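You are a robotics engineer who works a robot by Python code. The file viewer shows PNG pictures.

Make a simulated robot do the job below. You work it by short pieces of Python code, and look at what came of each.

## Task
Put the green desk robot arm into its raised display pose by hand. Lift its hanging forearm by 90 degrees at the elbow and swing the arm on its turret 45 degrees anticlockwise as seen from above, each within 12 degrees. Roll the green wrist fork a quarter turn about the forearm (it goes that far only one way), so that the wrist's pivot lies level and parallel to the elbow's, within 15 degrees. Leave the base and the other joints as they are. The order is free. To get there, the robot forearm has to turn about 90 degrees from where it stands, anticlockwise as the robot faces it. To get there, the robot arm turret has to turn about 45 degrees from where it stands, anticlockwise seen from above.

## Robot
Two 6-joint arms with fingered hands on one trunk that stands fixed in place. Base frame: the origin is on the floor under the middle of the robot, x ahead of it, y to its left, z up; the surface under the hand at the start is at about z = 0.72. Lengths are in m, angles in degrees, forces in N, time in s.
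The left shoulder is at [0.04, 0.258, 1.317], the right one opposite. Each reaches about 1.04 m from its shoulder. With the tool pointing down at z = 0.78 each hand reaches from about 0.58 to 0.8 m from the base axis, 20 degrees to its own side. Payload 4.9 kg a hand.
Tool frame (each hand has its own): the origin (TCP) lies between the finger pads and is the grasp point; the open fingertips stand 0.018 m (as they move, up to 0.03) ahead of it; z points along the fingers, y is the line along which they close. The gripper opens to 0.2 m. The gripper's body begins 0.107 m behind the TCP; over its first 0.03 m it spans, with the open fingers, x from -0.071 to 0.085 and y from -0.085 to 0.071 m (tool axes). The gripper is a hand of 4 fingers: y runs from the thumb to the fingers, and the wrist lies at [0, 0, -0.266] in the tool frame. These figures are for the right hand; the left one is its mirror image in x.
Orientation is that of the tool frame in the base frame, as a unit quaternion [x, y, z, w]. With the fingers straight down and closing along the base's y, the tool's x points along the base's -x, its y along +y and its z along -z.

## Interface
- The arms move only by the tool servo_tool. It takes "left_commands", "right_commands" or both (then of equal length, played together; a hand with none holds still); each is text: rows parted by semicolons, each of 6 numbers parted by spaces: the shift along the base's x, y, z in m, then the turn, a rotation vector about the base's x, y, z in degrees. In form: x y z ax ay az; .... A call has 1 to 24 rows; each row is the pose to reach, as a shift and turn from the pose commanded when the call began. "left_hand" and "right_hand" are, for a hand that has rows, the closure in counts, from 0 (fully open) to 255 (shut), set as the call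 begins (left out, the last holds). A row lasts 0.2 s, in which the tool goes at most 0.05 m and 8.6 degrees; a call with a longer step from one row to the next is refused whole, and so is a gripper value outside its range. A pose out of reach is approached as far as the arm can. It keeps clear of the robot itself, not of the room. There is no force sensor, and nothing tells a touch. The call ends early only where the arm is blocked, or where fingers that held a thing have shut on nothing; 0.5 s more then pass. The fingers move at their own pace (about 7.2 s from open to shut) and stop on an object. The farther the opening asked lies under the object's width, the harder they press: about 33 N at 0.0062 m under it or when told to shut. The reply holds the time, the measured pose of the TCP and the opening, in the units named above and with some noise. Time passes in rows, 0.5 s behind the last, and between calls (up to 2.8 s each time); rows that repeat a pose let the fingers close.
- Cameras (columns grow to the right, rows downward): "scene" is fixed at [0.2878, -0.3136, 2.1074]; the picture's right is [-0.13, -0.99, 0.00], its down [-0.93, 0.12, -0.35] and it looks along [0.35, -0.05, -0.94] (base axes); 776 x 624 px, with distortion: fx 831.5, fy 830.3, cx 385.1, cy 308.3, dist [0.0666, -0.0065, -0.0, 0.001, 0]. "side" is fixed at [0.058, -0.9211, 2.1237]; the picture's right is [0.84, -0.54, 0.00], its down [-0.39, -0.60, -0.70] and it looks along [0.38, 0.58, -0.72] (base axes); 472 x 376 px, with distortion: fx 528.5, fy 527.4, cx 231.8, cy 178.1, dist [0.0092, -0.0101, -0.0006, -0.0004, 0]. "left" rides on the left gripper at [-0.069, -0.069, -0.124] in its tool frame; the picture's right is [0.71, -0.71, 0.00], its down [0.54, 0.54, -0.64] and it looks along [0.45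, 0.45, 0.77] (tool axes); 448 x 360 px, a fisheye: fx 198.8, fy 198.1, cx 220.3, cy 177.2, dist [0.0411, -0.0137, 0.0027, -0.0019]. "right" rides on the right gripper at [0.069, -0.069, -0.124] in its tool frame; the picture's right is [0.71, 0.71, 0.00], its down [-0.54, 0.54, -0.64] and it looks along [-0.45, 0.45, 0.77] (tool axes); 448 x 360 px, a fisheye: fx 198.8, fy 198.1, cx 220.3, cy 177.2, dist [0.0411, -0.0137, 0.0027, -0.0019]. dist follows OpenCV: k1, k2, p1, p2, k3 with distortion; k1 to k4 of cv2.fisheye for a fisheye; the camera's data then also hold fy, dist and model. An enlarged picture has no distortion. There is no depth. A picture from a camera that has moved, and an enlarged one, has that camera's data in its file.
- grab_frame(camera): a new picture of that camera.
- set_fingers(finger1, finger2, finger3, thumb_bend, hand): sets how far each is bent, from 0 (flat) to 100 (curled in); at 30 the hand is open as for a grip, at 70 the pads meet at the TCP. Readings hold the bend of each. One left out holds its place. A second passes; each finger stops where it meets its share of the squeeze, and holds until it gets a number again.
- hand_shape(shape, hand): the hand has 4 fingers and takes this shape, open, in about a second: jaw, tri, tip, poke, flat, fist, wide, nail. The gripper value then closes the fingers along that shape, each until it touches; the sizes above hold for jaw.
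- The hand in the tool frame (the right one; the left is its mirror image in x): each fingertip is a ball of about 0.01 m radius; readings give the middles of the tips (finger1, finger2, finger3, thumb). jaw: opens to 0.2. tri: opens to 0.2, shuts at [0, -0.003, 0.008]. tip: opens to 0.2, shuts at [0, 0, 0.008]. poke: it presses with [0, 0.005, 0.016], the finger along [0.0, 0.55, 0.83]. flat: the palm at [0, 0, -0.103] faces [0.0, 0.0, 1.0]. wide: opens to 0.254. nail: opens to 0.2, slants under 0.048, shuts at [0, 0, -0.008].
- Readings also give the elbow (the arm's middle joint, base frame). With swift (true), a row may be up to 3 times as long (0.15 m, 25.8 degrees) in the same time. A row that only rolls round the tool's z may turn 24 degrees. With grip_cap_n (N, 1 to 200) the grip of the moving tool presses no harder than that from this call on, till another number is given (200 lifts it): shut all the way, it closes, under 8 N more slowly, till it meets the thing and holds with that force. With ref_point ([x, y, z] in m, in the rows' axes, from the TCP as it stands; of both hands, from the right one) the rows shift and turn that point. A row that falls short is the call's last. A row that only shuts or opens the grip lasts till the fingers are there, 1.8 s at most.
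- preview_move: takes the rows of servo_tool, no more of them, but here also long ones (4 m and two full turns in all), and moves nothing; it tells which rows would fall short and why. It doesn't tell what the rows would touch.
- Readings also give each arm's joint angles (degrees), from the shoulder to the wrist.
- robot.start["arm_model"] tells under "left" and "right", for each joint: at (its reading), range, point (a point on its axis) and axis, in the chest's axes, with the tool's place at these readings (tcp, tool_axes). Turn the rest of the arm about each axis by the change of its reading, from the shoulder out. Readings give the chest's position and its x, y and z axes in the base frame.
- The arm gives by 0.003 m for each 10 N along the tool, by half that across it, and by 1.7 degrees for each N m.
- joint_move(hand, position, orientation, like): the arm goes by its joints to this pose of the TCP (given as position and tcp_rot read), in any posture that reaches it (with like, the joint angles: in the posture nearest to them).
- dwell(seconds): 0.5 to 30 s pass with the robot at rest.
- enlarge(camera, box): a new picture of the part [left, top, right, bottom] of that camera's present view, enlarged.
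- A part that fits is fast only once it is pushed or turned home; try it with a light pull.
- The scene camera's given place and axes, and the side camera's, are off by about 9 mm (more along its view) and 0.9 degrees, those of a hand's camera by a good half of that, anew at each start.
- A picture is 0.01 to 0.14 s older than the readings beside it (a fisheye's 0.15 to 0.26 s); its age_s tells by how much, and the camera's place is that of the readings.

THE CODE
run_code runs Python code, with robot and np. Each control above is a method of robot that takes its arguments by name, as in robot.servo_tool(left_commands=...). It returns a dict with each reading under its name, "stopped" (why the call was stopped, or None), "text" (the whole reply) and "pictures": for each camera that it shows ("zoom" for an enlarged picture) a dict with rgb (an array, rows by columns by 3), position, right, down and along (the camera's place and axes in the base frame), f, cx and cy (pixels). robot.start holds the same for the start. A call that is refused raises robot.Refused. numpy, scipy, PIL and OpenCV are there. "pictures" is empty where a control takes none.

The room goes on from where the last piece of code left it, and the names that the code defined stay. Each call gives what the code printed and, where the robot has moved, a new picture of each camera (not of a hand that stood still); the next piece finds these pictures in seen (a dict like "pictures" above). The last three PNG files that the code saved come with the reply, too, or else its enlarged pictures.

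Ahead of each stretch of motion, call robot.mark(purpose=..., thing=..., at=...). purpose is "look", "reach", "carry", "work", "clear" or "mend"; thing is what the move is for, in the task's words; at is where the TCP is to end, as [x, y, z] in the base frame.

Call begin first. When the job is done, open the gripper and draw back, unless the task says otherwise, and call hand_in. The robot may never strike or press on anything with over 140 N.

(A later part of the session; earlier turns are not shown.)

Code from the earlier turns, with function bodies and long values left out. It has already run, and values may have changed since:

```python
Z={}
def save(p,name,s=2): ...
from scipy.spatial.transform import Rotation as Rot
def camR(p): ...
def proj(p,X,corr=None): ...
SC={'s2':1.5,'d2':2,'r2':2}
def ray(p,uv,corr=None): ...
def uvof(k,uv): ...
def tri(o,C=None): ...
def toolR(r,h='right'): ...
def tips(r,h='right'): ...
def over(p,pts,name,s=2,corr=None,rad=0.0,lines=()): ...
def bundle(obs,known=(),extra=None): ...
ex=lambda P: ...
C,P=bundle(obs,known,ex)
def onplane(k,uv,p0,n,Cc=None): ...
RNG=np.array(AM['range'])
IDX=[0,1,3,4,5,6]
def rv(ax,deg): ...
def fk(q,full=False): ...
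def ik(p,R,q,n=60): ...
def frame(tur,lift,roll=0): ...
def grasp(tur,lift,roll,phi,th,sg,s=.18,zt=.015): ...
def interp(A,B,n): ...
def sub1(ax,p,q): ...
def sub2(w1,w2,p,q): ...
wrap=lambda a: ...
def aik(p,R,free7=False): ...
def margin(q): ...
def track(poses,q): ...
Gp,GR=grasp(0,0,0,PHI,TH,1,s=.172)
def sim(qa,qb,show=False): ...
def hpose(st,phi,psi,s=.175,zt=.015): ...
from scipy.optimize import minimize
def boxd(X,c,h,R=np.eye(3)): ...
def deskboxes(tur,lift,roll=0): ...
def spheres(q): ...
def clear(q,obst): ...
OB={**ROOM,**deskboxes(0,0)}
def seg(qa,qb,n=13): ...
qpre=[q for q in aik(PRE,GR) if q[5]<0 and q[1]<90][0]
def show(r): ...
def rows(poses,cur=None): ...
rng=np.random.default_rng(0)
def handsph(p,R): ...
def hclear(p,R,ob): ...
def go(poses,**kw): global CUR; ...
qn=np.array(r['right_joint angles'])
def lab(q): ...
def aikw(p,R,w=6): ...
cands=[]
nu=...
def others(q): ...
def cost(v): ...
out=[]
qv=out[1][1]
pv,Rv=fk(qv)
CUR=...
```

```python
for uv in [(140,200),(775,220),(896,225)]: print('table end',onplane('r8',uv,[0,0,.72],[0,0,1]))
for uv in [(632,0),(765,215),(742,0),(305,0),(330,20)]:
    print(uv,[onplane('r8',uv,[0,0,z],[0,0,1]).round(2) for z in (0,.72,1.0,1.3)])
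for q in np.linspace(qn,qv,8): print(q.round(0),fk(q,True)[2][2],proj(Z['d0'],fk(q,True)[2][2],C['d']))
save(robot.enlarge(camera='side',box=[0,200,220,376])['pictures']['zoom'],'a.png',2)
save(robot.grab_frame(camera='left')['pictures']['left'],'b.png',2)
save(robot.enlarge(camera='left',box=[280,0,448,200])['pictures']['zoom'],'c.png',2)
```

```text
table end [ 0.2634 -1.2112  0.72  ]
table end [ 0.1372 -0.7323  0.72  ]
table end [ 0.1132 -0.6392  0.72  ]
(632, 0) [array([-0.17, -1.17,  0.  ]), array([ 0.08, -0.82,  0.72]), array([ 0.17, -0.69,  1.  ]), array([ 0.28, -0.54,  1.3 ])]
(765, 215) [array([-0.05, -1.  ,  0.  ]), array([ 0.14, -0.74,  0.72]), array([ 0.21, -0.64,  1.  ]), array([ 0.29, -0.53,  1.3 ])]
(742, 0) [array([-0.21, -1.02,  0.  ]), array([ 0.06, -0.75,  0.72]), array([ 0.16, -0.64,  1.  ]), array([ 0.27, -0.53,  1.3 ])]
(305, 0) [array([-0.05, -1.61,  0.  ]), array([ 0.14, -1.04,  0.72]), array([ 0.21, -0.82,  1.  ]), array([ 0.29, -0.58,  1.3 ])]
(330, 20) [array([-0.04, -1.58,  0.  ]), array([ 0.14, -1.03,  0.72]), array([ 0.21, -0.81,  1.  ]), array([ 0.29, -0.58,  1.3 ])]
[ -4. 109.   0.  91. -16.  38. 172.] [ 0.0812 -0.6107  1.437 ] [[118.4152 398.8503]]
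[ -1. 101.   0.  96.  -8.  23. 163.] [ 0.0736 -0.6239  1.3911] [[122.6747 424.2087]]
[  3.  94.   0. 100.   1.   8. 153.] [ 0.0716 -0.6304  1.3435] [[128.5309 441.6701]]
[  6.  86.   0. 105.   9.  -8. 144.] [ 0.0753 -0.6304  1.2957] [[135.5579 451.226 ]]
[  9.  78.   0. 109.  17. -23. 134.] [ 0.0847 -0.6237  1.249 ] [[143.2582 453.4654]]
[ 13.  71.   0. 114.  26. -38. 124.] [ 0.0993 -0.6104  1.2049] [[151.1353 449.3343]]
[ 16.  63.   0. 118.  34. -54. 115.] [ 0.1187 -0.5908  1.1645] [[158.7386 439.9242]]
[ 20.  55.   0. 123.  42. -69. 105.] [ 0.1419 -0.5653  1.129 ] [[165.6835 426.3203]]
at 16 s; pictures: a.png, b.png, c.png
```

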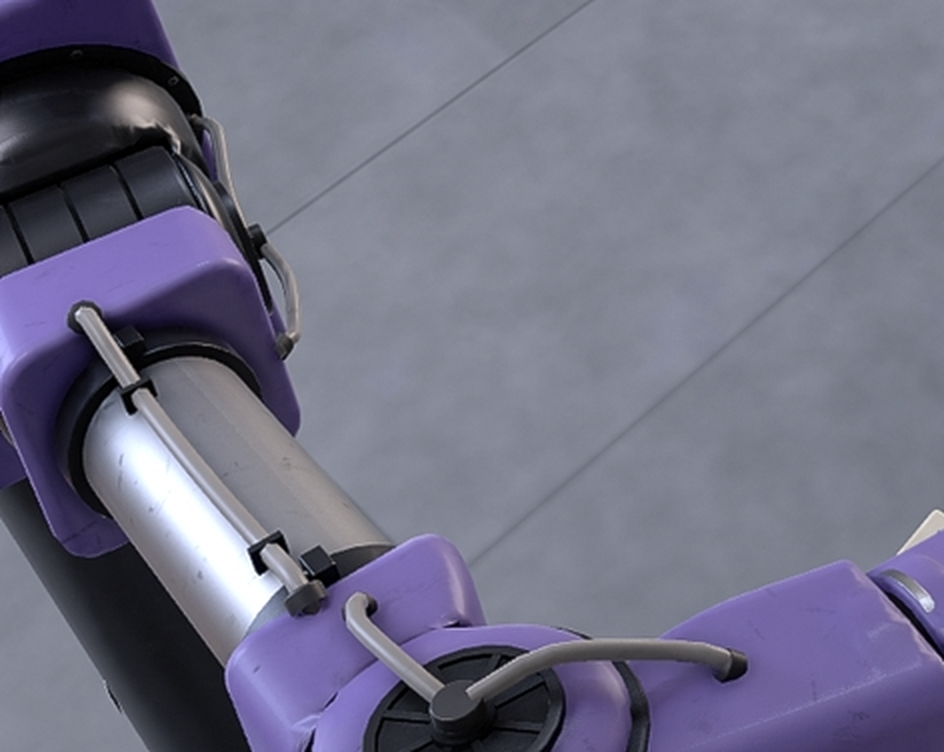

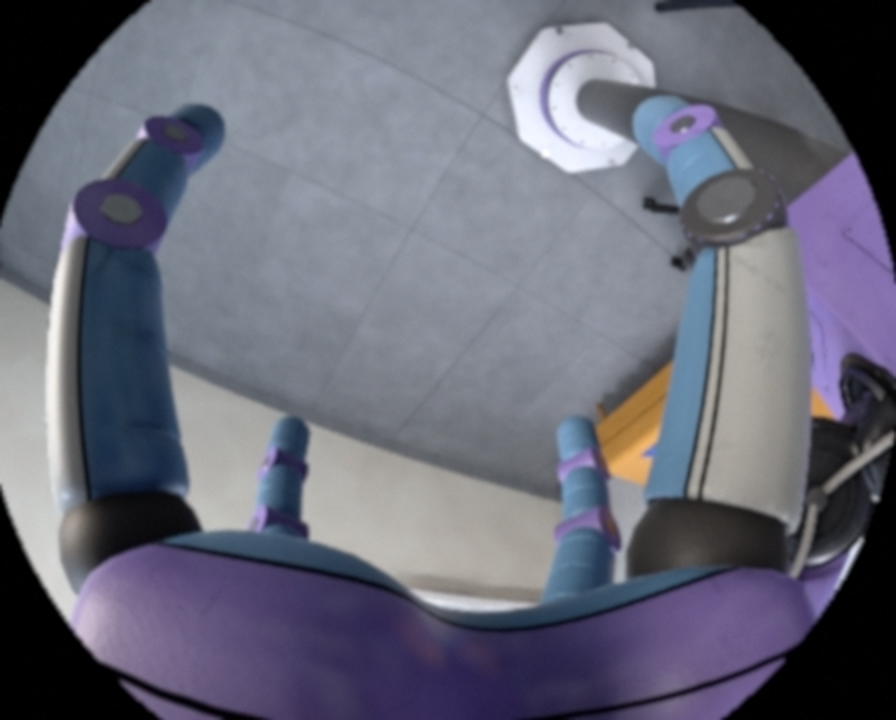

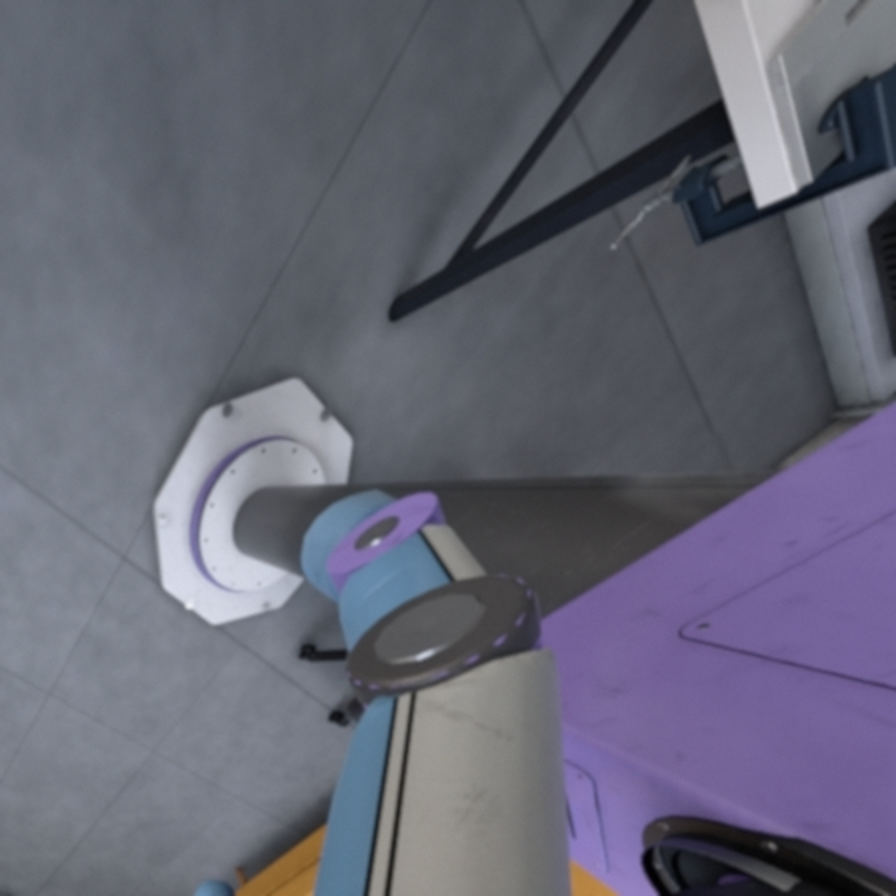

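```python
for qv in (out[1][1],cands[0][1],out[3][1]):
    pv,Rv=fk(qv)
    try:
        r=robot.joint_move(hand='right',position=[float(x) for x in pv],orientation=[float(x) for x in Rot.from_matrix(Rv).as_quat()]);show(r);CUR=(pv,Rv);break
    except robot.Refused as e: print('refused',qv.round(0),e)
```

```text
refused [ 20.  55.   0. 123.  42. -69. 105.] it found no way there; nothing moved
refused [ 33.  47.   0. 110.  34. -73.  91.] it found no way there; nothing moved
refused [ 49.  27.   0.  99.  25. -63.  61.] it found no way there; nothing moved
at 16 s; pictures: scene, side
```

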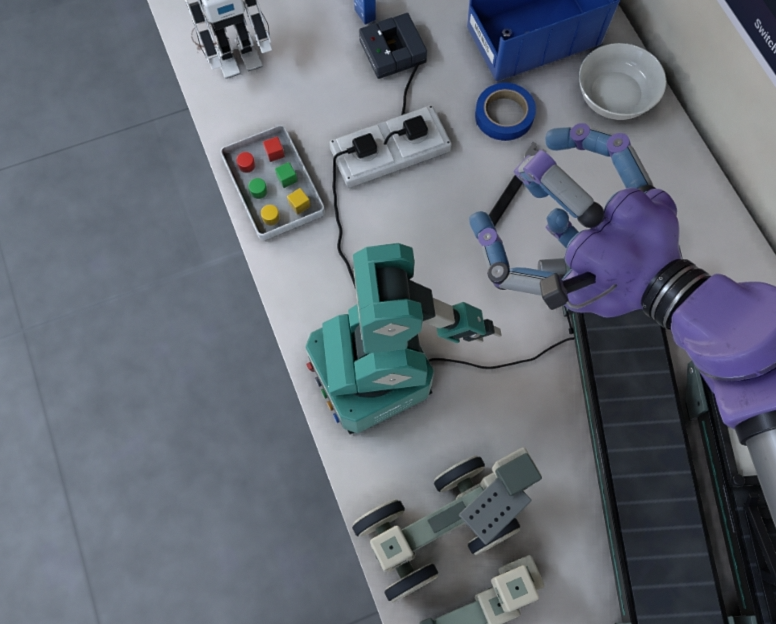

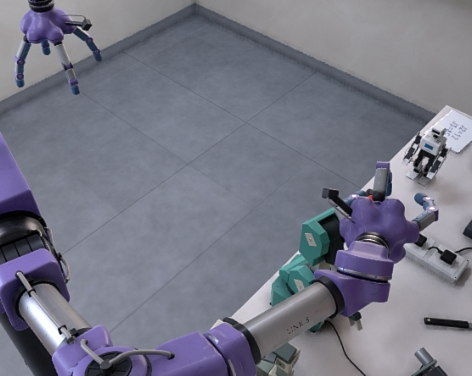

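```python
Z['s10']=robot.enlarge(camera='scene',box=[460,110,720,330])['pictures']['zoom'];SC['s10']=1.5
R1=r;over(Z['s10'],tips(R1),'a.png',1.5,C['s'],.01)
Z['r10']=robot.grab_frame(camera='right')['pictures']['right'];SC['r10']=2.5;over(Z['r10'],tips(R1),'b.png',2.5,C['r'],.01)
Z['s11']=robot.enlarge(camera='scene',box=[340,425,570,624])['pictures']['zoom'];SC['s11']=1.5;save(Z['s11'],'c.png',1.5)
```

```text
at 16 s; pictures: a.png, b.png, c.png
```

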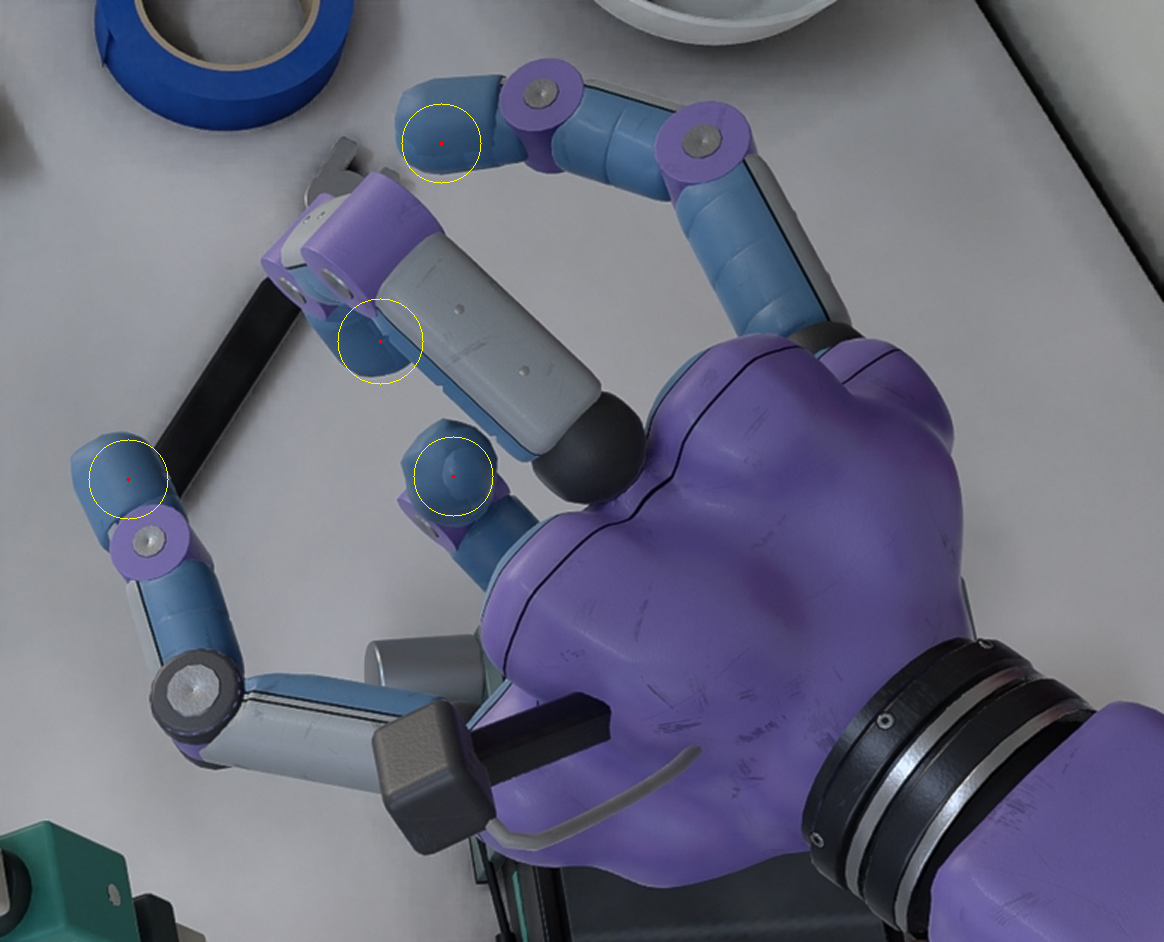

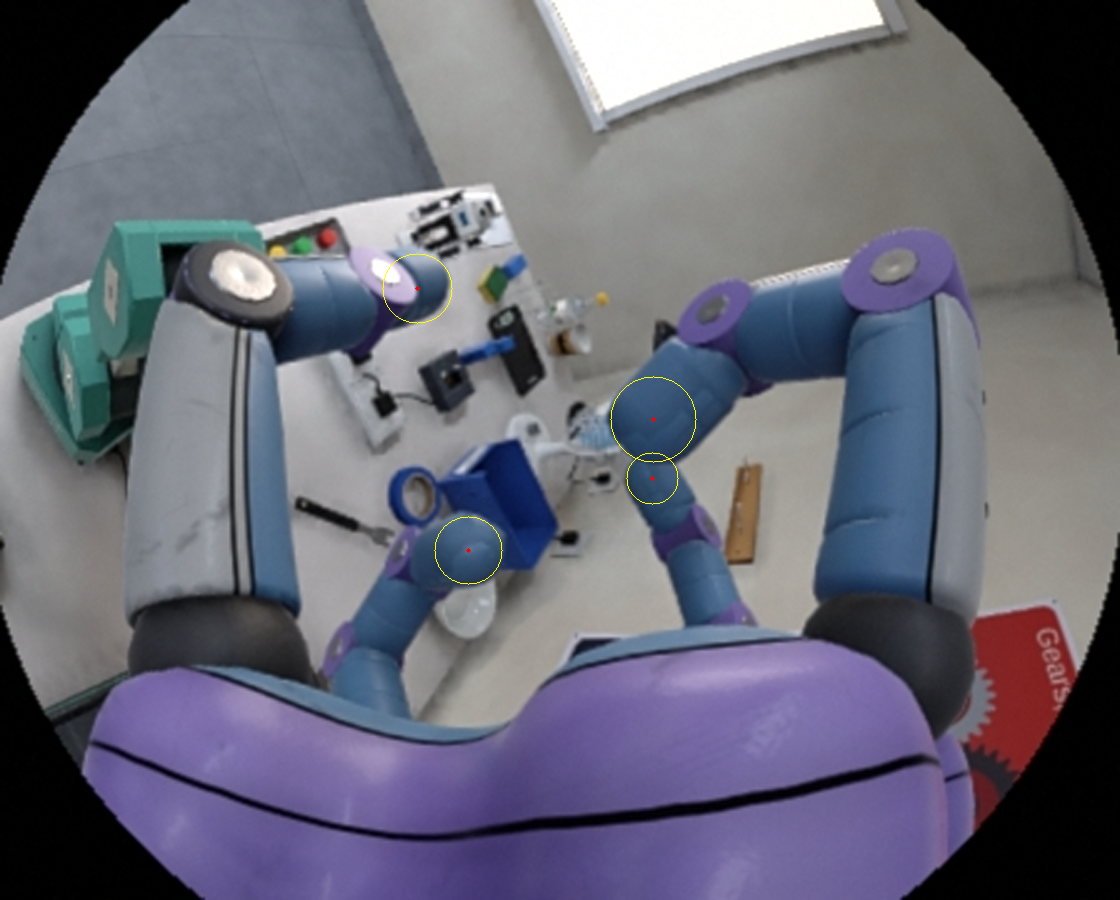

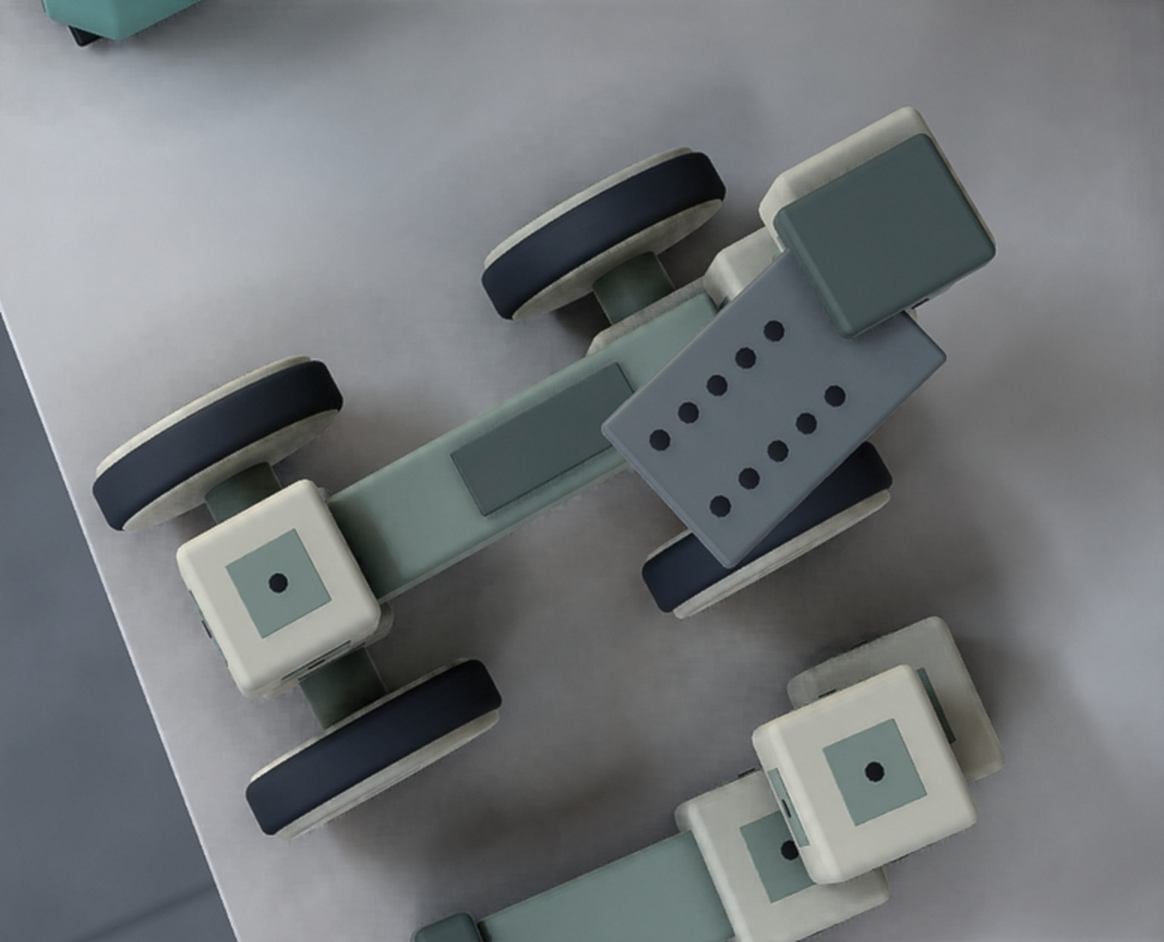

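```python
RR=toolR(R1);pR=np.array(R1['right_position'])
for nm,uv,off in [('f2 pip',(702,141),.0125),('f2 dip',(540,93),.012),('f2 tip',(438,130),0),('f2 base',(810,365),0),('th pip',(192,688),.0125),('th dip',(149,540),.012),('th tip',(120,472),0)]:
    print(nm,(onplane('s10',uv,pR+RR[:,0]*off,RR[:,0])-pR)@RR)
for nm,uv,off in [('pip',(243,272),.0125),('dip',(386,272),.012)]:
    print('th cam',nm,(onplane('r10',uv,pR+RR[:,0]*off,RR[:,0])-pR)@RR)
for nm,uv,off in [('pip',(893,266),-.0125),('dip',(711,308),-.012)]:
    print('f1 cam',nm,(onplane('r10',uv,pR+RR[:,1]*off,RR[:,1])-pR)@RR)
for o in [{'s11':(874,771),'r7':(337,285)},{'s11':(659,440),'r7':(427,638),'d7':(468,516)},{'s11':(925,134),'r7':(168,772),'d7':(749,580)},{'s11':(775,215),'r7':(290,765),'d7':(647,514)},{'s11':(995,250),'r7':(152,660),'d7':(697,650)}]: print(tri(o,C))
```

```text
f2 pip [ 0.0125  0.0848 -0.0507]
f2 dip [ 0.012   0.0742 -0.0103]
f2 tip [0.     0.0575 0.0109]
f2 base [ 0.      0.0595 -0.1025]
th pip [ 0.0125 -0.0843 -0.0512]
th dip [ 0.012  -0.064  -0.0156]
th tip [ 0.     -0.0539  0.0105]
th cam pip [ 0.0125 -0.0843 -0.055 ]
th cam dip [ 0.012  -0.0643 -0.0216]
f1 cam pip [ 0.0894 -0.0125 -0.0597]
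f1 cam dip [ 0.0594 -0.012  -0.0341]
[ 0.3266 -0.4978  0.8189]
[ 0.4172 -0.4348  0.9543]
[ 0.4897 -0.5221  0.9681]
[ 0.4742 -0.4762  0.9644]
[ 0.4532 -0.5347  0.9689]
at 16 s; pictures: none, as the robot has not moved
```

```python
def fingerpts(kind,r):
    if kind=='tuck': J=[(.058,-.107),(.091,-.058),(.06,-.033),(.034,-.037)]
    elif kind=='splay': J=[(.058,-.107),(.107,-.073),(.132,-.042),(.146,-.018)]
    else:
        rs=[.01,.036,.055,.11];pr=np.interp(r,rs,[.055,.074,.085,.093]);pz=np.interp(r,rs,[-.047,-.049,-.052,-.058])
        if kind=='thumb': d=(np.interp(r,rs,[.025,.049,.064,.105]),-.018)
        else: d=(np.interp(r,rs,[.031,.057,.074,.1065]),np.interp(r,rs,[-.01,-.01,-.012,-.019]))
        J=[(.058,-.107),(pr,pz),d,(r,.008)]
    J=np.array(J);X=np.vstack([np.linspace(J[0],J[1],5)[:-1],np.linspace(J[1],J[2],5)[:-1],np.linspace(J[2],J[3],4)])
    return X,np.r_[[.0125]*5,[.0115]*4,[.011]*2,.01]
def handmodel(rt,r2,f1='tuck',f3='tuck'):
    S=[(0,0,-.266),(0,0,-.21),(0,0,-.155),(.072,-.072,-.135)];r=[.072,.052,.052,.022];nm=['wrist','neck','body','cam']
    for name,d,k,rr in (('f1',(1,0),f1,.11),('f2',(0,1),'f',r2),('f3',(-1,0),f3,.11),('th',(0,-1),'thumb',rt)):
        S.append((d[0]*.056,d[1]*.056,-.128));r.append(.029);nm.append('lobe')
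        X,ra=fingerpts(k,rr)
        for i,(a,z) in enumerate(X): S.append((d[0]*a,d[1]*a,z));r.append(ra[i]);nm.append(name+'_%d'%i)
    return np.array(S),np.array(r),nm
def polyd(Y,poly):
    poly=np.array(poly);A=poly;B=np.roll(poly,-1,0);e=B-A;w=Y[:,None]-A
    t=np.clip((w*e).sum(2)/(e*e).sum(1),0,1);d=np.linalg.norm(w-t[...,None]*e,axis=2).min(1)
    cr=((A[:,1]>Y[:,None,1])!=(B[:,1]>Y[:,None,1]))&(Y[:,None,0]<A[:,0]+e[:,0]*(Y[:,None,1]-A[:,1])/(e[:,1]+1e-12))
    return np.where(cr.sum(1)%2==1,-d,d)
def prism(d2,d1): return np.hypot(np.maximum(d2,0),np.maximum(d1,0))+np.minimum(np.maximum(d1,d2),0)
TPOLY=[(-.09,.822),(-.09,.88),(-.053,.895),(-.024,.935),(.023,.935),(.053,.897),(.053,.824)]
EPOLY=[(-.039,1.0),(-.039,1.109),(-.022,1.134),(.021,1.134),(.039,1.116),(.039,1.067),(.021,1.032),(.021,1.0)]
def dists(X,st):
    E,a,n,m=frame(*st[:2]);rad=np.cross(m,[0,0,1.]);Y=np.c_[(X-E)@rad,X[:,2]];w=abs((X-E)@m);B=deskboxes(*st)
    D={'tplate':prism(polyd(Y,TPOLY),abs(w-.045)-.0145),'scyl':prism(np.linalg.norm(Y-[0,.88],axis=1)-.045,w-.04),'eplate':prism(polyd(Y,EPOLY),w-.054),
       'upper':prism(polyd(Y,[(-.02,.9),(-.02,1.05),(.02,1.05),(.02,.9)]),w-.025)}
    for k in('base','black','grey','fork','grip'): D[k]=boxd(X,*B[k])
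    D['rover']=np.minimum(boxd(X,np.array([.465,-.507,.85]),np.array([.028,.028,.122]),rv([0,0,1],20)),boxd(X,np.array([.425,-.47,.85]),np.array([.04,.052,.109])))
    return D
def clr(p,R,st,hm,skip=('f2_11','th_11','f2_10','th_10'),n=4):
    S,r,nm=hm;D=dists(p+S@R.T,st);o=[]
    for k,d in D.items():
        d=d-r
        if k=='fork':
            for s in skip: d[nm.index(s)]=1
        i=d.argmin();o.append((round(float(d[i]),4),k,nm[i]))
    return sorted(o)[:n]
def cheek(st,phi,th,s=.19,off=0.,dm=0.,gam=0,face=0):
    "pinch pose; th = hand angle from the square pinch; off = hand axis shifted toward finger2; face 0 cheeks, 90/-90 open sides"
    E,a,n,m=frame(*st);_,_,nf,mf=frame(st[0],st[1],st[2]-face);_,_,n2,m2=frame(st[0],st[1],st[2]-face-th)
    h=a*np.cos(np.radians(phi))-m2*np.sin(np.radians(phi));z=-h;y=rv(z,gam)@n2;R=np.c_[np.cross(y,z),y,z]
    return E+a*s-mf*dm-z*.008+y*off,R
def up(p,R):
    return [q for q in aik(p,R) if q[1]>90]
for phi in (95,100,105):
  for th in (10,15,20,25,30):
    for off in (0,.02):
        p,R=cheek((0,0,0),phi,th,.185,off)
        print(phi,th,off,[q.round(0) for q in up(p,R)],clr(p,R,(0,0,0),handmodel(.038+off+.005,.038-off+.008),n=3))
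```

```text
95 10 0 [] [(-0.0596, 'rover', 'wrist'), (-0.0082, 'tplate', 'th_5'), (0.0085, 'scyl', 'th_6')]
95 10 0.02 [] [(-0.0501, 'rover', 'wrist'), (0.0015, 'tplate', 'th_5'), (0.0069, 'fork', 'th_9')]
95 15 0 [] [(-0.0482, 'rover', 'wrist'), (-0.0005, 'tplate', 'th_5'), (0.0089, 'grey', 'f1_8')]
95 15 0.02 [] [(-0.0373, 'rover', 'wrist'), (0.0064, 'fork', 'th_9'), (0.0081, 'tplate', 'th_5')]
95 20 0 [] [(-0.0354, 'rover', 'wrist'), (0.0056, 'tplate', 'th_6'), (0.008, 'grey', 'f1_8')]
95 20 0.02 [] [(-0.0249, 'rover', 'wrist'), (0.0066, 'fork', 'th_9'), (0.0097, 'grey', 'f1_8')]
95 25 0 [] [(-0.0231, 'rover', 'wrist'), (0.0068, 'grey', 'f1_8'), (0.0101, 'fork', 'th_9')]
95 25 0.02 [array([-66., 131.,   0.,  91., -54., -58., -99.]), array([-66., 131.,   0.,  91.,  95.,  58.,  50.])] [(-0.0111, 'rover', 'wrist'), (0.0075, 'fork', 'th_9'), (0.01, 'grey', 'f1_8')]
95 30 0 [array([-66., 131.,   0.,  91., -61., -56., -96.]), array([-66., 131.,   0.,  91.,  89.,  56.,  55.])] [(-0.0086, 'rover', 'wrist'), (0.0058, 'grey', 'f1_8'), (0.0114, 'fork', 'th_9')]
95 30 0.02 [array([-65., 131.,   0.,  88., -65., -54., -93.]), array([-65., 131.,   0.,  88.,  87.,  54.,  59.])] [(0.0067, 'rover', 'wrist'), (0.0085, 'fork', 'f3_11'), (0.0106, 'grip', 'f3_8')]
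100 10 0 [] [(-0.037, 'rover', 'wrist'), (-0.0083, 'tplate', 'th_5'), (0.004, 'grey', 'f1_8')]
100 10 0.02 [] [(-0.031, 'rover', 'wrist'), (0.0016, 'tplate', 'th_5'), (0.0047, 'grey', 'f1_8')]
100 15 0 [] [(-0.0292, 'rover', 'wrist'), (-0.0008, 'tplate', 'th_5'), (0.0034, 'grey', 'f1_8')]
100 15 0.02 [array([ -66.,  135.,    0.,   98.,  -30.,  -64., -112.]), array([-66., 135.,   0.,  98., 115.,  64.,  33.])] [(-0.0183, 'rover', 'wrist'), (0.0048, 'grey', 'f1_8'), (0.0063, 'fork', 'th_9')]
100 20 0 [array([ -65.,  134.,    0.,   98.,  -37.,  -60., -111.]), array([-65., 134.,   0.,  98., 111.,  60.,  37.])] [(-0.0165, 'rover', 'wrist'), (0.0027, 'grey', 'f1_8'), (0.0056, 'tplate', 'th_6')]
100 20 0.02 [array([ -64.,  132.,    0.,   97.,  -41.,  -56., -111.]), array([-64., 132.,   0.,  97., 109.,  56.,  39.])] [(-0.0059, 'rover', 'wrist'), (0.0052, 'grey', 'f1_8'), (0.0065, 'fork', 'th_9')]
100 25 0 [array([ -64.,  132.,    0.,   96.,  -48.,  -53., -108.]), array([-64., 132.,   0.,  96., 104.,  53.,  44.])] [(-0.0053, 'rover', 'neck'), (0.0017, 'grey', 'f1_8'), (0.0098, 'black', 'f1_5')]
100 25 0.02 [array([ -62.,  131.,    0.,   94.,  -52.,  -50., -106.]), array([-62., 131.,   0.,  94., 102.,  50.,  47.])] [(0.0055, 'rover', 'neck'), (0.0059, 'grey', 'f1_8'), (0.0074, 'fork', 'th_9')]
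100 30 0 [array([ -62.,  131.,    0.,   94.,  -60.,  -47., -102.]), array([-62., 131.,   0.,  94.,  96.,  47.,  53.])] [(0.0005, 'grey', 'f1_8'), (0.0046, 'rover', 'neck'), (0.0082, 'black', 'f1_5')]
100 30 0.02 [array([-61., 130.,   0.,  92., -64., -45., -99.]), array([-61., 130.,   0.,  92.,  93.,  45.,  57.])] [(0.0069, 'grey', 'f1_8'), (0.0089, 'fork', 'th_9'), (0.0108, 'black', 'f1_5')]
105 10 0 [] [(-0.0173, 'rover', 'neck'), (-0.0085, 'tplate', 'th_5'), (-0.0018, 'grey', 'f1_8')]
105 10 0.02 [array([ -65.,  138.,    0.,  102.,  -16.,  -66., -118.]), array([-65., 138.,   0., 102., 128.,  66.,  26.])] [(-0.0109, 'rover', 'wrist'), (0.0002, 'grey', 'f1_8'), (0.0017, 'tplate', 'th_5')]
105 15 0 [array([ -65.,  138.,    0.,  102.,  -22.,  -62., -118.]), array([-65., 138.,   0., 102., 125.,  62.,  29.])] [(-0.0098, 'rover', 'wrist'), (-0.0022, 'grey', 'f1_8'), (-0.0013, 'tplate', 'th_5')]
105 15 0.02 [array([ -63.,  135.,    0.,  101.,  -26.,  -58., -119.]), array([-63., 135.,   0., 101., 123.,  58.,  30.])] [(0.0002, 'rover', 'wrist'), (0.0007, 'grey', 'f1_8'), (0.0019, 'black', 'f1_5')]
105 20 0 [array([ -62.,  135.,    0.,  101.,  -32.,  -53., -118.]), array([-62., 135.,   0., 101., 120.,  53.,  34.])] [(-0.0029, 'grey', 'f1_8'), (0.0002, 'rover', 'neck'), (0.0028, 'black', 'f1_5')]
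105 20 0.02 [array([ -61.,  133.,    0.,   99.,  -36.,  -50., -118.]), array([-61., 133.,   0.,  99., 118.,  50.,  36.])] [(0.0016, 'grey', 'f1_8'), (0.0021, 'black', 'f1_5'), (0.0064, 'fork', 'th_9')]
105 25 0 [array([ -60.,  133.,    0.,   99.,  -43.,  -46., -116.]), array([-60., 133.,   0.,  99., 113.,  46.,  40.])] [(-0.0037, 'grey', 'f1_8'), (0.0017, 'black', 'f1_5'), (0.0098, 'fork', 'th_9')]
105 25 0.02 [array([ -59.,  131.,    0.,   97.,  -47.,  -43., -114.]), array([-59., 131.,   0.,  97., 110.,  43.,  44.])] [(0.0028, 'grey', 'f1_8'), (0.0029, 'black', 'f1_5'), (0.0072, 'fork', 'th_9')]
105 30 0 [array([ -59.,  131.,    0.,   97.,  -56.,  -40., -110.]), array([-59., 131.,   0.,  97., 104.,  40.,  50.])] [(-0.0047, 'grey', 'f1_8'), (0.0002, 'black', 'f1_5'), (0.0111, 'fork', 'th_9')]
105 30 0.02 [array([ -58.,  131.,    0.,   94.,  -60.,  -38., -106.]), array([-58., 131.,   0.,  94., 100.,  38.,  55.])] [(0.0039, 'grey', 'f1_8'), (0.0043, 'black', 'f1_5'), (0.0087, 'fork', 'th_9')]
at 16 s; pictures: none, as the robot has not moved
```

```python
def um(q):
    return min(q[0]+66,147-q[1],q[1]-97,(q[3]-11)/2,164-abs(q[4]),164-abs(q[5]),abs(q[5])-8,172-abs(q[6]))
def best(p,R,sgn=1):
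    s=[q for q in up(p,R) if q[5]*sgn>0]
    return (um(s[0]),s[0]) if s else (-99,None)
print('margin for lift 0..90 by 10')
for phi in (90,95,100,105):
  for th in (-15,-20,-25):
    for off in (0,-.019):
        ms=[best(*cheek((0,l,0),phi,th,.172,off,.004,face=90))[0] for l in range(0,91,10)]
        p,R=cheek((0,0,0),phi,th,.172,off,.004,face=90)
        print(phi,th,off,np.round(ms).astype(int),clr(p,R,(0,0,0),handmodel(.031+off,.031-off),n=2))
print('reach map U+ (hand psi -40..80 by 5), phi, for states')
for phi in (80,90,100):
  for st in [(0,20),(0,30),(0,40),(0,50),(0,60),(0,75),(0,90),(8,50),(8,60),(8,75),(8,90),(15,60),(15,75),(15,90),(22,90),(30,90),(38,90),(45,90)]:
    row=''
    for psi in range(-40,81,5):
        m_,q=best(*cheek((*st,0),phi,psi,.18));row+=('|' if psi in (0,45) else '')+('.' if m_==-99 else 'x' if m_<0 else str(min(9,int(m_))))
    print(phi,'%8s'%(st,),row)
```

```text
margin for lift 0..90 by 10
90 -15 0 [-99 -99   1   6   5   2 -99 -99 -99 -99] [(0.0071, 'grip', 'f3_8'), (0.0074, 'grey', 'f2_11')]
90 -15 -0.019 [-99 -99   4   9   7   5   1 -99 -99 -99] [(0.0065, 'fork', 'f3_10'), (0.0074, 'grey', 'f2_11')]
90 -20 0 [-99 -99   5   9   8   5   1 -99 -99 -99] [(0.006, 'grip', 'f3_8'), (0.0067, 'grey', 'th_11')]
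90 -20 -0.019 [-99 -99   8  12  11   8   0 -99 -99 -99] [(0.0066, 'fork', 'f3_10'), (0.0067, 'grey', 'th_11')]
90 -25 0 [-99 -99   8  12  11   9 -99 -99 -99 -99] [(0.005, 'grip', 'f3_8'), (0.0056, 'fork', 'f3_10')]
90 -25 -0.019 [-99   2  11  15  14   8 -99   1 -99 -99] [(0.0056, 'fork', 'f2_9'), (0.0057, 'grey', 'th_11')]
95 -15 0 [-99 -99   4   5   4   0 -99 -99 -99 -99] [(0.0074, 'grey', 'f2_11'), (0.0099, 'fork', 'f2_9')]
95 -15 -0.019 [-99 -99   7   8   6   3 -99 -99 -99 -99] [(0.0074, 'grey', 'f2_11'), (0.0087, 'fork', 'f2_9')]
95 -20 0 [-99 -99   8   8   6   3 -99 -99 -99 -99] [(0.0067, 'grey', 'th_11'), (0.008, 'fork', 'f2_9')]
95 -20 -0.019 [-99   3  11  11   9   4 -99 -99 -99 -99] [(0.0067, 'grey', 'th_11'), (0.0069, 'fork', 'f2_9')]
95 -25 0 [-99   3  11  11  10   1 -99 -99 -99 -99] [(0.0057, 'grey', 'th_11'), (0.0066, 'fork', 'f2_9')]
95 -25 -0.019 [-99   6  14  14  13 -99   3 -99 -99 -99] [(0.0056, 'fork', 'f2_9'), (0.0057, 'grey', 'th_11')]
100 -15 0 [-99 -99   5   4   2 -99 -99 -99 -99 -99] [(0.0074, 'grey', 'th_11'), (0.0093, 'black', 'f1_7')]
100 -15 -0.019 [-99   2   7   6   4   0 -99 -99 -99 -99] [(0.0069, 'black', 'f1_7'), (0.007, 'grey', 'f1_8')]
100 -20 0 [-99   3   8   7   5 -99 -99 -99 -99 -99] [(0.0067, 'grey', 'f1_8'), (0.0081, 'fork', 'f2_9')]
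100 -20 -0.019 [-99   6  10   9   7 -99 -99 -99 -99 -99] [(0.0064, 'black', 'f1_7'), (0.0067, 'grey', 'th_11')]
100 -25 0 [-99   6  10  10   7 -99 -99 -99 -99 -99] [(0.0057, 'grey', 'f1_8'), (0.0066, 'fork', 'f2_9')]
100 -25 -0.019 [  1   9  13  12   2 -99   1 -99 -99 -99] [(0.0056, 'fork', 'f2_9'), (0.0057, 'grey', 'th_11')]
105 -15 0 [-99   2   4   2 -99 -99 -99 -99 -99 -99] [(0.0018, 'grey', 'f1_8'), (0.0024, 'black', 'f1_7')]
105 -15 -0.019 [-99   6   6   5   2 -99 -99 -99 -99 -99] [(0.0003, 'black', 'f1_7'), (0.002, 'grey', 'f1_8')]
105 -20 0 [-99   6   6   5   2 -99 -99 -99 -99 -99] [(0.0011, 'grey', 'f1_8'), (0.0018, 'black', 'f1_7')]
105 -20 -0.019 [  1   9   9   7 -99 -99 -99 -99 -99 -99] [(0.0002, 'black', 'f1_6'), (0.0021, 'grey', 'f1_8')]
105 -25 0 [  2   9   9   8 -99   1 -99 -99 -99 -99] [(0.0003, 'grey', 'f1_8'), (0.0011, 'black', 'f1_7')]
105 -25 -0.019 [  4  11  11   9 -99   3 -99 -99 -99 -99] [(0.0004, 'black', 'f1_6'), (0.0024, 'grey', 'f1_8')]
reach map U+ (hand psi -40..80 by 5), phi, for states
80  (0, 20) ........|....13577|6531....
80  (0, 30) ........|..3799999|9999840.
80  (0, 40) ........|289999999|99999974
80  (0, 50) ......06|9972xxx05|99999852
80  (0, 60) .....399|8x....x5.|.599952.
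80  (0, 75) ...5995.|......499|96......
80  (0, 90) 28995...|.....8999|71......
80  (8, 50) .......0|599999999|9999631.
80  (8, 60) ......39|999996469|999852..
80  (8, 75) ....4999|985xxxx..|2773....
80  (8, 90) ..599995|x..189999|83......
80 (15, 60) .......1|699999999|99741...
80 (15, 75) .....289|999995336|9841....
80 (15, 90) ...39999|9992x.x13|........
80 (22, 90) ....0699|999994xx1|52......
80 (30, 90) ......27|999999997|40......
80 (38, 90) ........|279999764|1.......
80 (45, 90) ........|..3554421|........
90  (0, 20) ........|..1589999|999963..
90  (0, 30) ........|.38999987|99999963
90  (0, 40) .......0|5999992xx|29999852
90  (0, 50) ......17|99963..54|6..79520
90  (0, 60) .....289|97x...699|995..1..
90  (0, 75) ...28997|.......99|983.....
90  (0, 90) .49998x.|.......45|........
90  (8, 50) .......3|9999981x1|699852..
90  (8, 60) ......49|999994.xx|.3962...
90  (8, 75) ....3999|99881..99|973.....
90  (8, 90) ..399999|6345...38|3.......
90 (15, 60) ......05|999999412|79630...
90 (15, 75) .....499|999994.01|4.......
90 (15, 90) ...28999|99999..09|4.......
90 (22, 90) ....1799|9999985.5|40......
90 (30, 90) ......49|99999960x|x.......
90 (38, 90) .......1|699999984|0.......
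90 (45, 90) ........|.37777653|0.......
100  (0, 20) ........|.15999996|79999751
100  (0, 30) ........|26999994x|x4999741
100  (0, 40) .......1|699998..5|35..752.
100  (0, 50) ......16|99999..09|9995....
100  (0, 60) .....169|99994..09|9963....
100  (0, 75) ....4999|99992...8|40......
100  (0, 90) ..389999|99992....|........
100  (8, 50) ......04|9999990.0|12.52...
100  (8, 60) ......49|999992..9|9950....
100  (8, 75) ....1699|99998...8|61......
100  (8, 90) ..059999|99997...1|........
100 (15, 60) ......16|9999998.x|01.0....
100 (15, 75) .....389|999997..5|62......
100 (15, 90) ...05999|999994...|........
100 (22, 90) ....0699|9999993..|1.......
100 (30, 90) ......59|99999999.|........
100 (38, 90) .......3|899999985|2.......
100 (45, 90) ........|168998763|1.......
at 16 s; pictures: none, as the robot has not moved
```

```python
for st in [(0,30),(0,45),(8,55),(8,75),(0,90),(10,90),(20,90),(30,90),(45,90)]:
  print(st)
  for phi in (45,60,80,90,100):
    row=''
    for psi in range(-30,76,15):
        p,R=cheek((*st,0),phi,psi,.185);RN=RNG.copy();RNG[4]=RNG[6]=[-180,180];s=[q for q in up(p,R) if q[5]>0];RNG[:]=RN
        row+='%19s|'%('%3d %4d %3d %4d'%tuple(s[0][[1,4,5,6]]) if s else '')
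    print('  %3d'%phi,row)
```

```text
(0, 30)
   45                    |                   |                   |                   |                   |                   |                   |                   |
   60                    |                   |                   |                   |                   |                   |                   |                   |
   80                    |                   |                   |  120   87  60   18|  116   65  38   50|  122   33  39   88|  131   13  56  107|                   |
   90                    |                   |                   |  119  107  51    4|  114   92  22   31|  121   27  19  102|  131    3  40  124|  140   -5  66  124|
  100                    |                   |  135  125  85  -11|  122  129  51  -11|  118  142  20  -13|  124   -6   4  147|  133  -13  28  147|  142  -15  55  138|
(0, 45)
   45                    |                   |                   |                   |                   |                   |                   |                   |
   60                    |                   |                   |  119   54  69   30|  119   37  58   58|  124   20  61   82|  131    8  75   96|                   |
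   80                    |                   |  119   91  73   -9|  106   87  34    7|  105   42  11   67|  117   -4  22  121|  130  -11  42  128|  140  -15  66  127|
   90                    |                   |  121  107  74  -21|  107  120  34  -23|  106  174   9  -63|  119  -56  11  178|  132  -29  31  152|  142  -25  56  142|
  100                    |                   |  128  123  81  -30|  116  139  48  -39|  115  177  26  -65|  125 -116  16 -116|  136  -54  27 -177|  145  -37  49  158|
(8, 55)
   45                    |                   |                   |                   |                   |                   |                   |                   |
   60                    |                   |                   |  125   44  72   35|  126   28  64   60|  131   13  68   81|  138    1  81   94|                   |
   80                    |                   |  121   80  67   -3|  114   72  35   18|  117   37  19   66|  127   -1  27  111|  137  -14  45  123|  146  -21  69  124|
   90                    |                   |  121   98  65  -17|  113  106  30  -13|  116  120   5  -10|  127  -34  13  152|  139  -30  33  146|                   |
  100                    |                   |  125  114  71  -30|  118  132  40  -38|  121  171  20  -63|  131 -110  13 -128|  142  -55  27  176|                   |
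(8, 75)
   45                    |                   |  129   29  89   18|  128   19  76   41|  131    8  72   62|  136   -1  76   80|  141  -10  87   93|                   |
   60                    |  126   49  89   -7|  119   41  62   15|  117   24  43   46|  122    3  38   79|  131  -10  45  102|  140  -19  59  114|                   |
   80                    |  121   74  79  -26|  108   76  40  -14|  102   86   6   -9|  114  -95   7 -172|  130  -64  19  167|  143  -48  35  156|                   |
   90                    |  123   87  84  -38|  110   99  47  -39|  104  144  22  -73|  117 -163  20 -108|  133 -114  21 -140|  146  -72  32 -175|                   |
  100                    |  129   99  95  -49|  119  114  65  -54|  116  144  45  -73|  125  179  38  -92|  140 -140  32 -114|                   |                   |
(0, 90)
   45   123   27  87  -13|  116   18  63   13|  112    1  47   45|  115  -15  41   76|  123  -24  43   99|  133  -27  50  114|  141  -29  62  124|                   |
   60   116   42  77  -23|   98   20  39   13|                   |                   |  115  -71  27  148|  132  -57  33  152|  144  -47  47  150|                   |
   80   117   67  84  -48|                   |                   |                   |  116 -148  35 -139|  139 -116  33 -144|                   |                   |
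   90   122   77  98  -61|  104   91  59  -62|                   |   93  170  44 -132|  126 -169  47 -116|  146 -134  42 -123|                   |                   |
  100   130   84 115  -72|  120  100  88  -74|  113  124  69  -88|  122  152  67 -100|  139 -177  62 -102|                   |                   |                   |
(10, 90)
   45                    |  131   24  91    1|  128   17  72   24|  129    6  61   49|  133   -4  58   72|  139  -13  62   91|  146  -21  73  105|                   |
   60   130   42 102  -25|  123   38  72   -5|  117   27  46   21|  118    6  30   58|  126  -17  28   95|  137  -29  36  118|  146  -33  50  128|                   |
   80   128   62 100  -40|  116   66  64  -29|  103   72  24  -20|  104 -174   7 -120|  121 -136  16 -143|  138 -100  22 -162|                   |                   |
   90   130   72 106  -49|  118   81  71  -45|  106  102  36  -55|  107  154  26  -97|  124 -171  31 -113|  142 -134  30 -128|                   |                   |
  100                    |  125   92  86  -58|  116  113  60  -69|  119  144  50  -89|  133  175  49 -100|                   |                   |                   |
(20, 90)
   45                    |                   |  138   19  99   14|  138   11  84   35|  141    2  78   56|  145   -7  79   74|                   |                   |
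   60                    |  134   38  97   -7|  130   32  71   12|  130   21  53   37|  134    5  44   66|  141  -11  46   92|                   |                   |
   80                    |  129   60  83  -22|  122   61  50   -9|  120   62  22    6|  127   19   4   67|  140  -58  14  154|                   |                   |
   90                    |  129   73  83  -33|  121   82  51  -30|  119  108  24  -42|  127  169  15  -88|  141 -130  17 -134|                   |                   |
  100                    |  131   85  90  -45|  124   98  61  -48|  122  126  41  -66|  131  164  35  -89|  145 -157  32 -110|                   |                   |
(30, 90)
   45                    |                   |                   |                   |                   |                   |                   |                   |
   60                    |                   |                   |  139   23  75   28|  141   11  63   51|  146   -2  60   74|                   |                   |
   80                    |                   |  132   54  70   -4|  130   50  43   12|  134   36  23   42|  142   -5  18   95|                   |                   |
   90                    |                   |  130   70  65  -17|  128   76  36  -11|  132   92  14  -11|  142  -98   3 -164|                   |                   |
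  100                    |                   |  131   85  68  -32|  128  102  42  -39|  133  138  25  -61|  144 -170  20  -99|                   |                   |
(45, 90)
   45                    |                   |                   |                   |                   |                   |                   |                   |
   60                    |                   |                   |                   |                   |                   |                   |                   |
   80                    |                   |                   |  142   42  72   13|  143   33  51   32|                   |                   |                   |
   90                    |                   |                   |  139   57  61    2|  140   54  37   17|  146   35  19   48|                   |                   |
  100                    |                   |  140   72  83  -16|  138   76  56  -13|  139   86  32  -12|  145  108  11  -20|                   |                   |
at 16 s; pictures: none, as the robot has not moved
```

```python
def hookpose(st,phi,psi,gam,rt,s,n0,m0,tz=.008):
    E,a,n,m=frame(*st[:2]);_,R=cheek(st,phi,psi,gam=gam)
    return E+a*s+n*n0+m*m0-R@np.array([0,-rt,tz]),R
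def hookclr(p,R,st,hm,body):
    S,r,nm=hm;D=dists(p+S@R.T,st);o=[]
    for k,d in D.items():
        d=d-r
        if k==body:
            for s_,add in (('th_11',1),('th_10',.03),('th_9',.025),('th_8',.015),('th_7',.005)): d[nm.index(s_)]+=add
        if k=='rover': d=d-.015
        i=d.argmin();o.append((round(float(d[i]),4),k,nm[i]))
    return sorted(o)[:4]
for shape in ('tuck','splay'):
  for body,srange,n0,m0 in (('fork',(.176,.203),-.0368,-.005),('grey',(.10,.14),-.024,0.0)):
    def f(v,ret=False):
        phi,psi,gam,rt,s=v[0],v[1],v[2],np.clip(v[3]/1000,.012,.11),np.clip(v[4]/1000,*srange)
        p,R=hookpose((0,0,0),phi,psi,gam,rt,s,n0,m0);c=hookclr(p,R,(0,0,0),handmodel(rt,rt,shape,shape),body);mg,q=best(p,R)
        if ret: return np.round([phi,psi,gam]),round(rt,3),round(s,3),c,round(mg,1),q
        return -c[0][0]+.002*max(0,3-mg) if mg>-99 else 1
    o=[]
    V=[rng.uniform([85,25,-60,15,srange[0]*1000],[135,75,60,100,srange[1]*1000]) for _ in range(500)];V.sort(key=f)
    for v0 in V[:4]:
        s=minimize(f,v0,method='Nelder-Mead',options=dict(maxfev=300,initial_simplex=np.vstack([v0,v0+np.eye(5)*6])));o.append((s.fun,s.x))
    o.sort(key=lambda x:x[0]);print(shape,body)
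    for _,v in o[:3]: print('   ',f(v,True))
```

```text
tuck fork
    (array([115.,  11.,   4.]), np.float64(0.074), np.float64(0.185), [(0.0139, 'fork', 'th_7'), (0.0141, 'rover', 'lobe'), (0.0143, 'black', 'f1_4'), (0.0143, 'tplate', 'th_4')], np.float64(7.8), array([-58.1894, 138.1499,   0.    , 104.0905, 144.9037,  52.0443,  25.1476]))
    (array([115.,  15.,   7.]), np.float64(0.069), np.float64(0.184), [(0.0139, 'fork', 'th_7'), (0.0141, 'tplate', 'th_4'), (0.0144, 'black', 'f1_4'), (0.0151, 'grey', 'th_9')], np.float64(8.2), array([-57.8293, 137.1178,   0.    , 102.5635, 141.9248,  46.4703,  30.8643]))
    (array([102.,  26.,  -4.]), np.float64(0.08), np.float64(0.187), [(0.0118, 'fork', 'th_7'), (0.0129, 'rover', 'wrist'), (0.0152, 'grey', 'th_9'), (0.0168, 'black', 'f1_5')], np.float64(4.8), array([-61.2429, 132.5771,   0.    ,  90.9532, 100.8034,  45.1308,  50.4986]))
tuck grey
    (array([105.,   4.,   5.]), np.float64(0.077), np.float64(0.133), [(0.0174, 'grey', 'th_7'), (0.0175, 'upper', 'th_7'), (0.0184, 'rover', 'wrist'), (0.0192, 'eplate', 'th_4')], np.float64(8.7), array([-57.3055, 135.9684,   0.    , 108.3768, 133.599 ,  69.3939,  22.8048]))
    (array([93., 23., -2.]), np.float64(0.067), np.float64(0.128), [(0.0158, 'grey', 'th_7'), (0.0159, 'eplate', 'f1_4'), (0.0166, 'rover', 'wrist'), (0.0179, 'fork', 'f3_8')], np.float64(7.9), array([-58.1385, 130.173 ,   0.    ,  95.6651,  97.6136,  54.9829,  46.1879]))
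    (array([104.,   5.,  10.]), np.float64(0.087), np.float64(0.13), [(0.0153, 'grey', 'th_7'), (0.0154, 'rover', 'wrist'), (0.0196, 'upper', 'th_8'), (0.0197, 'eplate', 'th_4')], np.float64(9.6), array([-56.4422, 132.6166,   0.    , 107.0484, 130.3007,  65.5498,  29.3071]))
splay fork
    (array([106.,  35.,  17.]), np.float64(0.051), np.float64(0.188), [(0.0139, 'fork', 'th_7'), (0.0145, 'rover', 'neck'), (0.0147, 'eplate', 'f1_11'), (0.0154, 'black', 'f1_8')], np.float64(3.3), array([-62.6509, 134.4468,   0.    ,  88.3344,  90.7383,  37.9706,  83.1432]))
    (array([114.,  15.,  10.]), np.float64(0.067), np.float64(0.179), [(0.0134, 'grey', 'th_9'), (0.0134, 'tplate', 'th_4'), (0.0135, 'rover', 'neck'), (0.0145, 'fork', 'th_7')], np.float64(7.8), array([-58.2084, 136.4465,   0.    , 102.8589, 138.9293,  48.4377,  34.6166]))
    (array([114.,  31.,  15.]), np.float64(0.056), np.float64(0.196), [(0.0126, 'fork', 'th_7'), (0.0127, 'grip', 'th_11'), (0.0134, 'black', 'f1_7'), (0.0182, 'grey', 'th_8')], np.float64(6.6), array([-59.4128, 135.656 ,   0.    ,  92.481 , 110.7514,  28.8278,  69.0785]))
splay grey
    (array([101.,  22.,  21.]), np.float64(0.054), np.float64(0.136), [(0.0172, 'grey', 'th_7'), (0.0172, 'rover', 'wrist'), (0.0176, 'fork', 'th_11'), (0.0177, 'eplate', 'th_4')], np.float64(8.5), array([-57.4686, 131.2534,   0.    ,  98.9637, 110.9962,  47.5191,  62.0519]))
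    (array([101.,  32.,  34.]), np.float64(0.049), np.float64(0.14), [(0.014, 'fork', 'th_11'), (0.0141, 'grey', 'th_7'), (0.0178, 'eplate', 'th_4'), (0.0224, 'rover', 'neck')], np.float64(7.2), array([-58.795 , 131.5328,   0.    ,  92.7411,  92.5878,  41.4438,  93.7177]))
    (array([106.,   1.,   2.]), np.float64(0.109), np.float64(0.14), [(0.014, 'fork', 'th_11'), (0.0142, 'grey', 'th_7'), (0.015, 'rover', 'lobe'), (0.0277, 'upper', 'th_8')], np.float64(11.5), array([-54.5175, 131.5363,   0.    , 108.7433, 134.9248,  68.2949,  16.7213]))
at 16 s; pictures: none, as the robot has not moved
```

```python
HK=(101,22,21);Hp,HR=hookpose((0,0,0),*HK,.054,.134,-.027,0.002,tz=.016)
robot.mark(purpose='reach',thing='hanging forearm of the green desk robot arm',at=[float(x) for x in Hp.round(3)])
r=robot.hand_shape(shape='tip',hand='right');show(r)
hm=handmodel(.054,.054,'splay','splay');hmo=handmodel(.09,.09,'splay','splay')
print(Hp,HR,best(Hp,HR),hookclr(Hp,HR,(0,0,0),hm,'grey'))
for d in ([-.06,0,.01],[-.06,-.01,.02],[-.07,-.02,.03],[-.08,-.02,.04]):
    pp=Hp+d;mg,qp=best(pp,HR)
    print(d,round(mg,1),[min(hookclr(Hp+np.array(d)*t,HR,(0,0,0),hm,'grey')[0] for t in np.linspace(0,1,8))],clr(pp,HR,(0,0,0),hm,(),2))
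    print('    way',min(clr(*fk(q),(0,0,0),hmo,(),1) for q in np.linspace(qn,qp,25)),np.round(seg(qn,qp)[:4],3))
```

```text
stopped None t 17.3
  right_position [0.6939, -0.5, 1.3386]
  right_tcp_rot [0.732, 0.334, 0.588, -0.079]
  right_finger_gap 0.1924
  right_shape tip
  right_bend [0.0, 30.0, 0.0, 32.0]
  right_fingertips [[0.1424, 0.0004, -0.0101], [0.0003, 0.1076, 0.0074], [-0.1424, 0.0003, -0.0097], [-0.0004, -0.1087, 0.0092]]
  right_joint angles [-4.0, 109.1, 0.0, 91.0, -16.1, 38.5, 172.4]
  right_elbow [0.0829, -0.6117, 1.4374]
[ 0.699  -0.4658  0.9804] [[ 0.3046  0.27    0.9134]
 [ 0.2918 -0.9393  0.1803]
 [ 0.9067  0.2116 -0.3648]] (np.float64(9.471691415749959), array([-56.5283, 130.0458,   0.    , 100.3492, 111.2796,  47.6914,  60.1465])) [(0.0166, 'eplate', 'th_4'), (0.0184, 'rover', 'wrist'), (0.0205, 'upper', 'th_8'), (0.0215, 'fork', 'th_11')]
[-0.06, 0, 0.01] 9.5 [(-0.0264, 'rover', 'lobe')] [(-0.0114, 'rover', 'lobe'), (0.0219, 'eplate', 'f1_11')]
    way [(-0.0275, 'eplate', 'th_11')] [0.388 0.837 0.061 0.   ]
[-0.06, -0.01, 0.02] -0.2 [(-0.0188, 'rover', 'lobe')] [(-0.0038, 'rover', 'lobe'), (0.0354, 'eplate', 'f1_11')]
    way [(-0.0164, 'eplate', 'th_11')] [0.371 0.861 0.044 0.   ]
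[-0.07, -0.02, 0.03] -99 [(-0.0144, 'rover', 'lobe')] [(0.0053, 'rover', 'lobe'), (0.049, 'eplate', 'th_11')]
Traceback (most recent call last):
  File "code40", line 9, in <module>
    print('    way',min(clr(*fk(q),(0,0,0),hmo,(),1) for q in np.linspace(qn,qp,25)),np.round(seg(qn,qp)[:4],3))
                                                              ~~~~~~~~~~~^^^^^^^^^^
TypeError: unsupported operand type(s) for -: 'NoneType' and 'float'
at 17 s; pictures: scene, right, side
```

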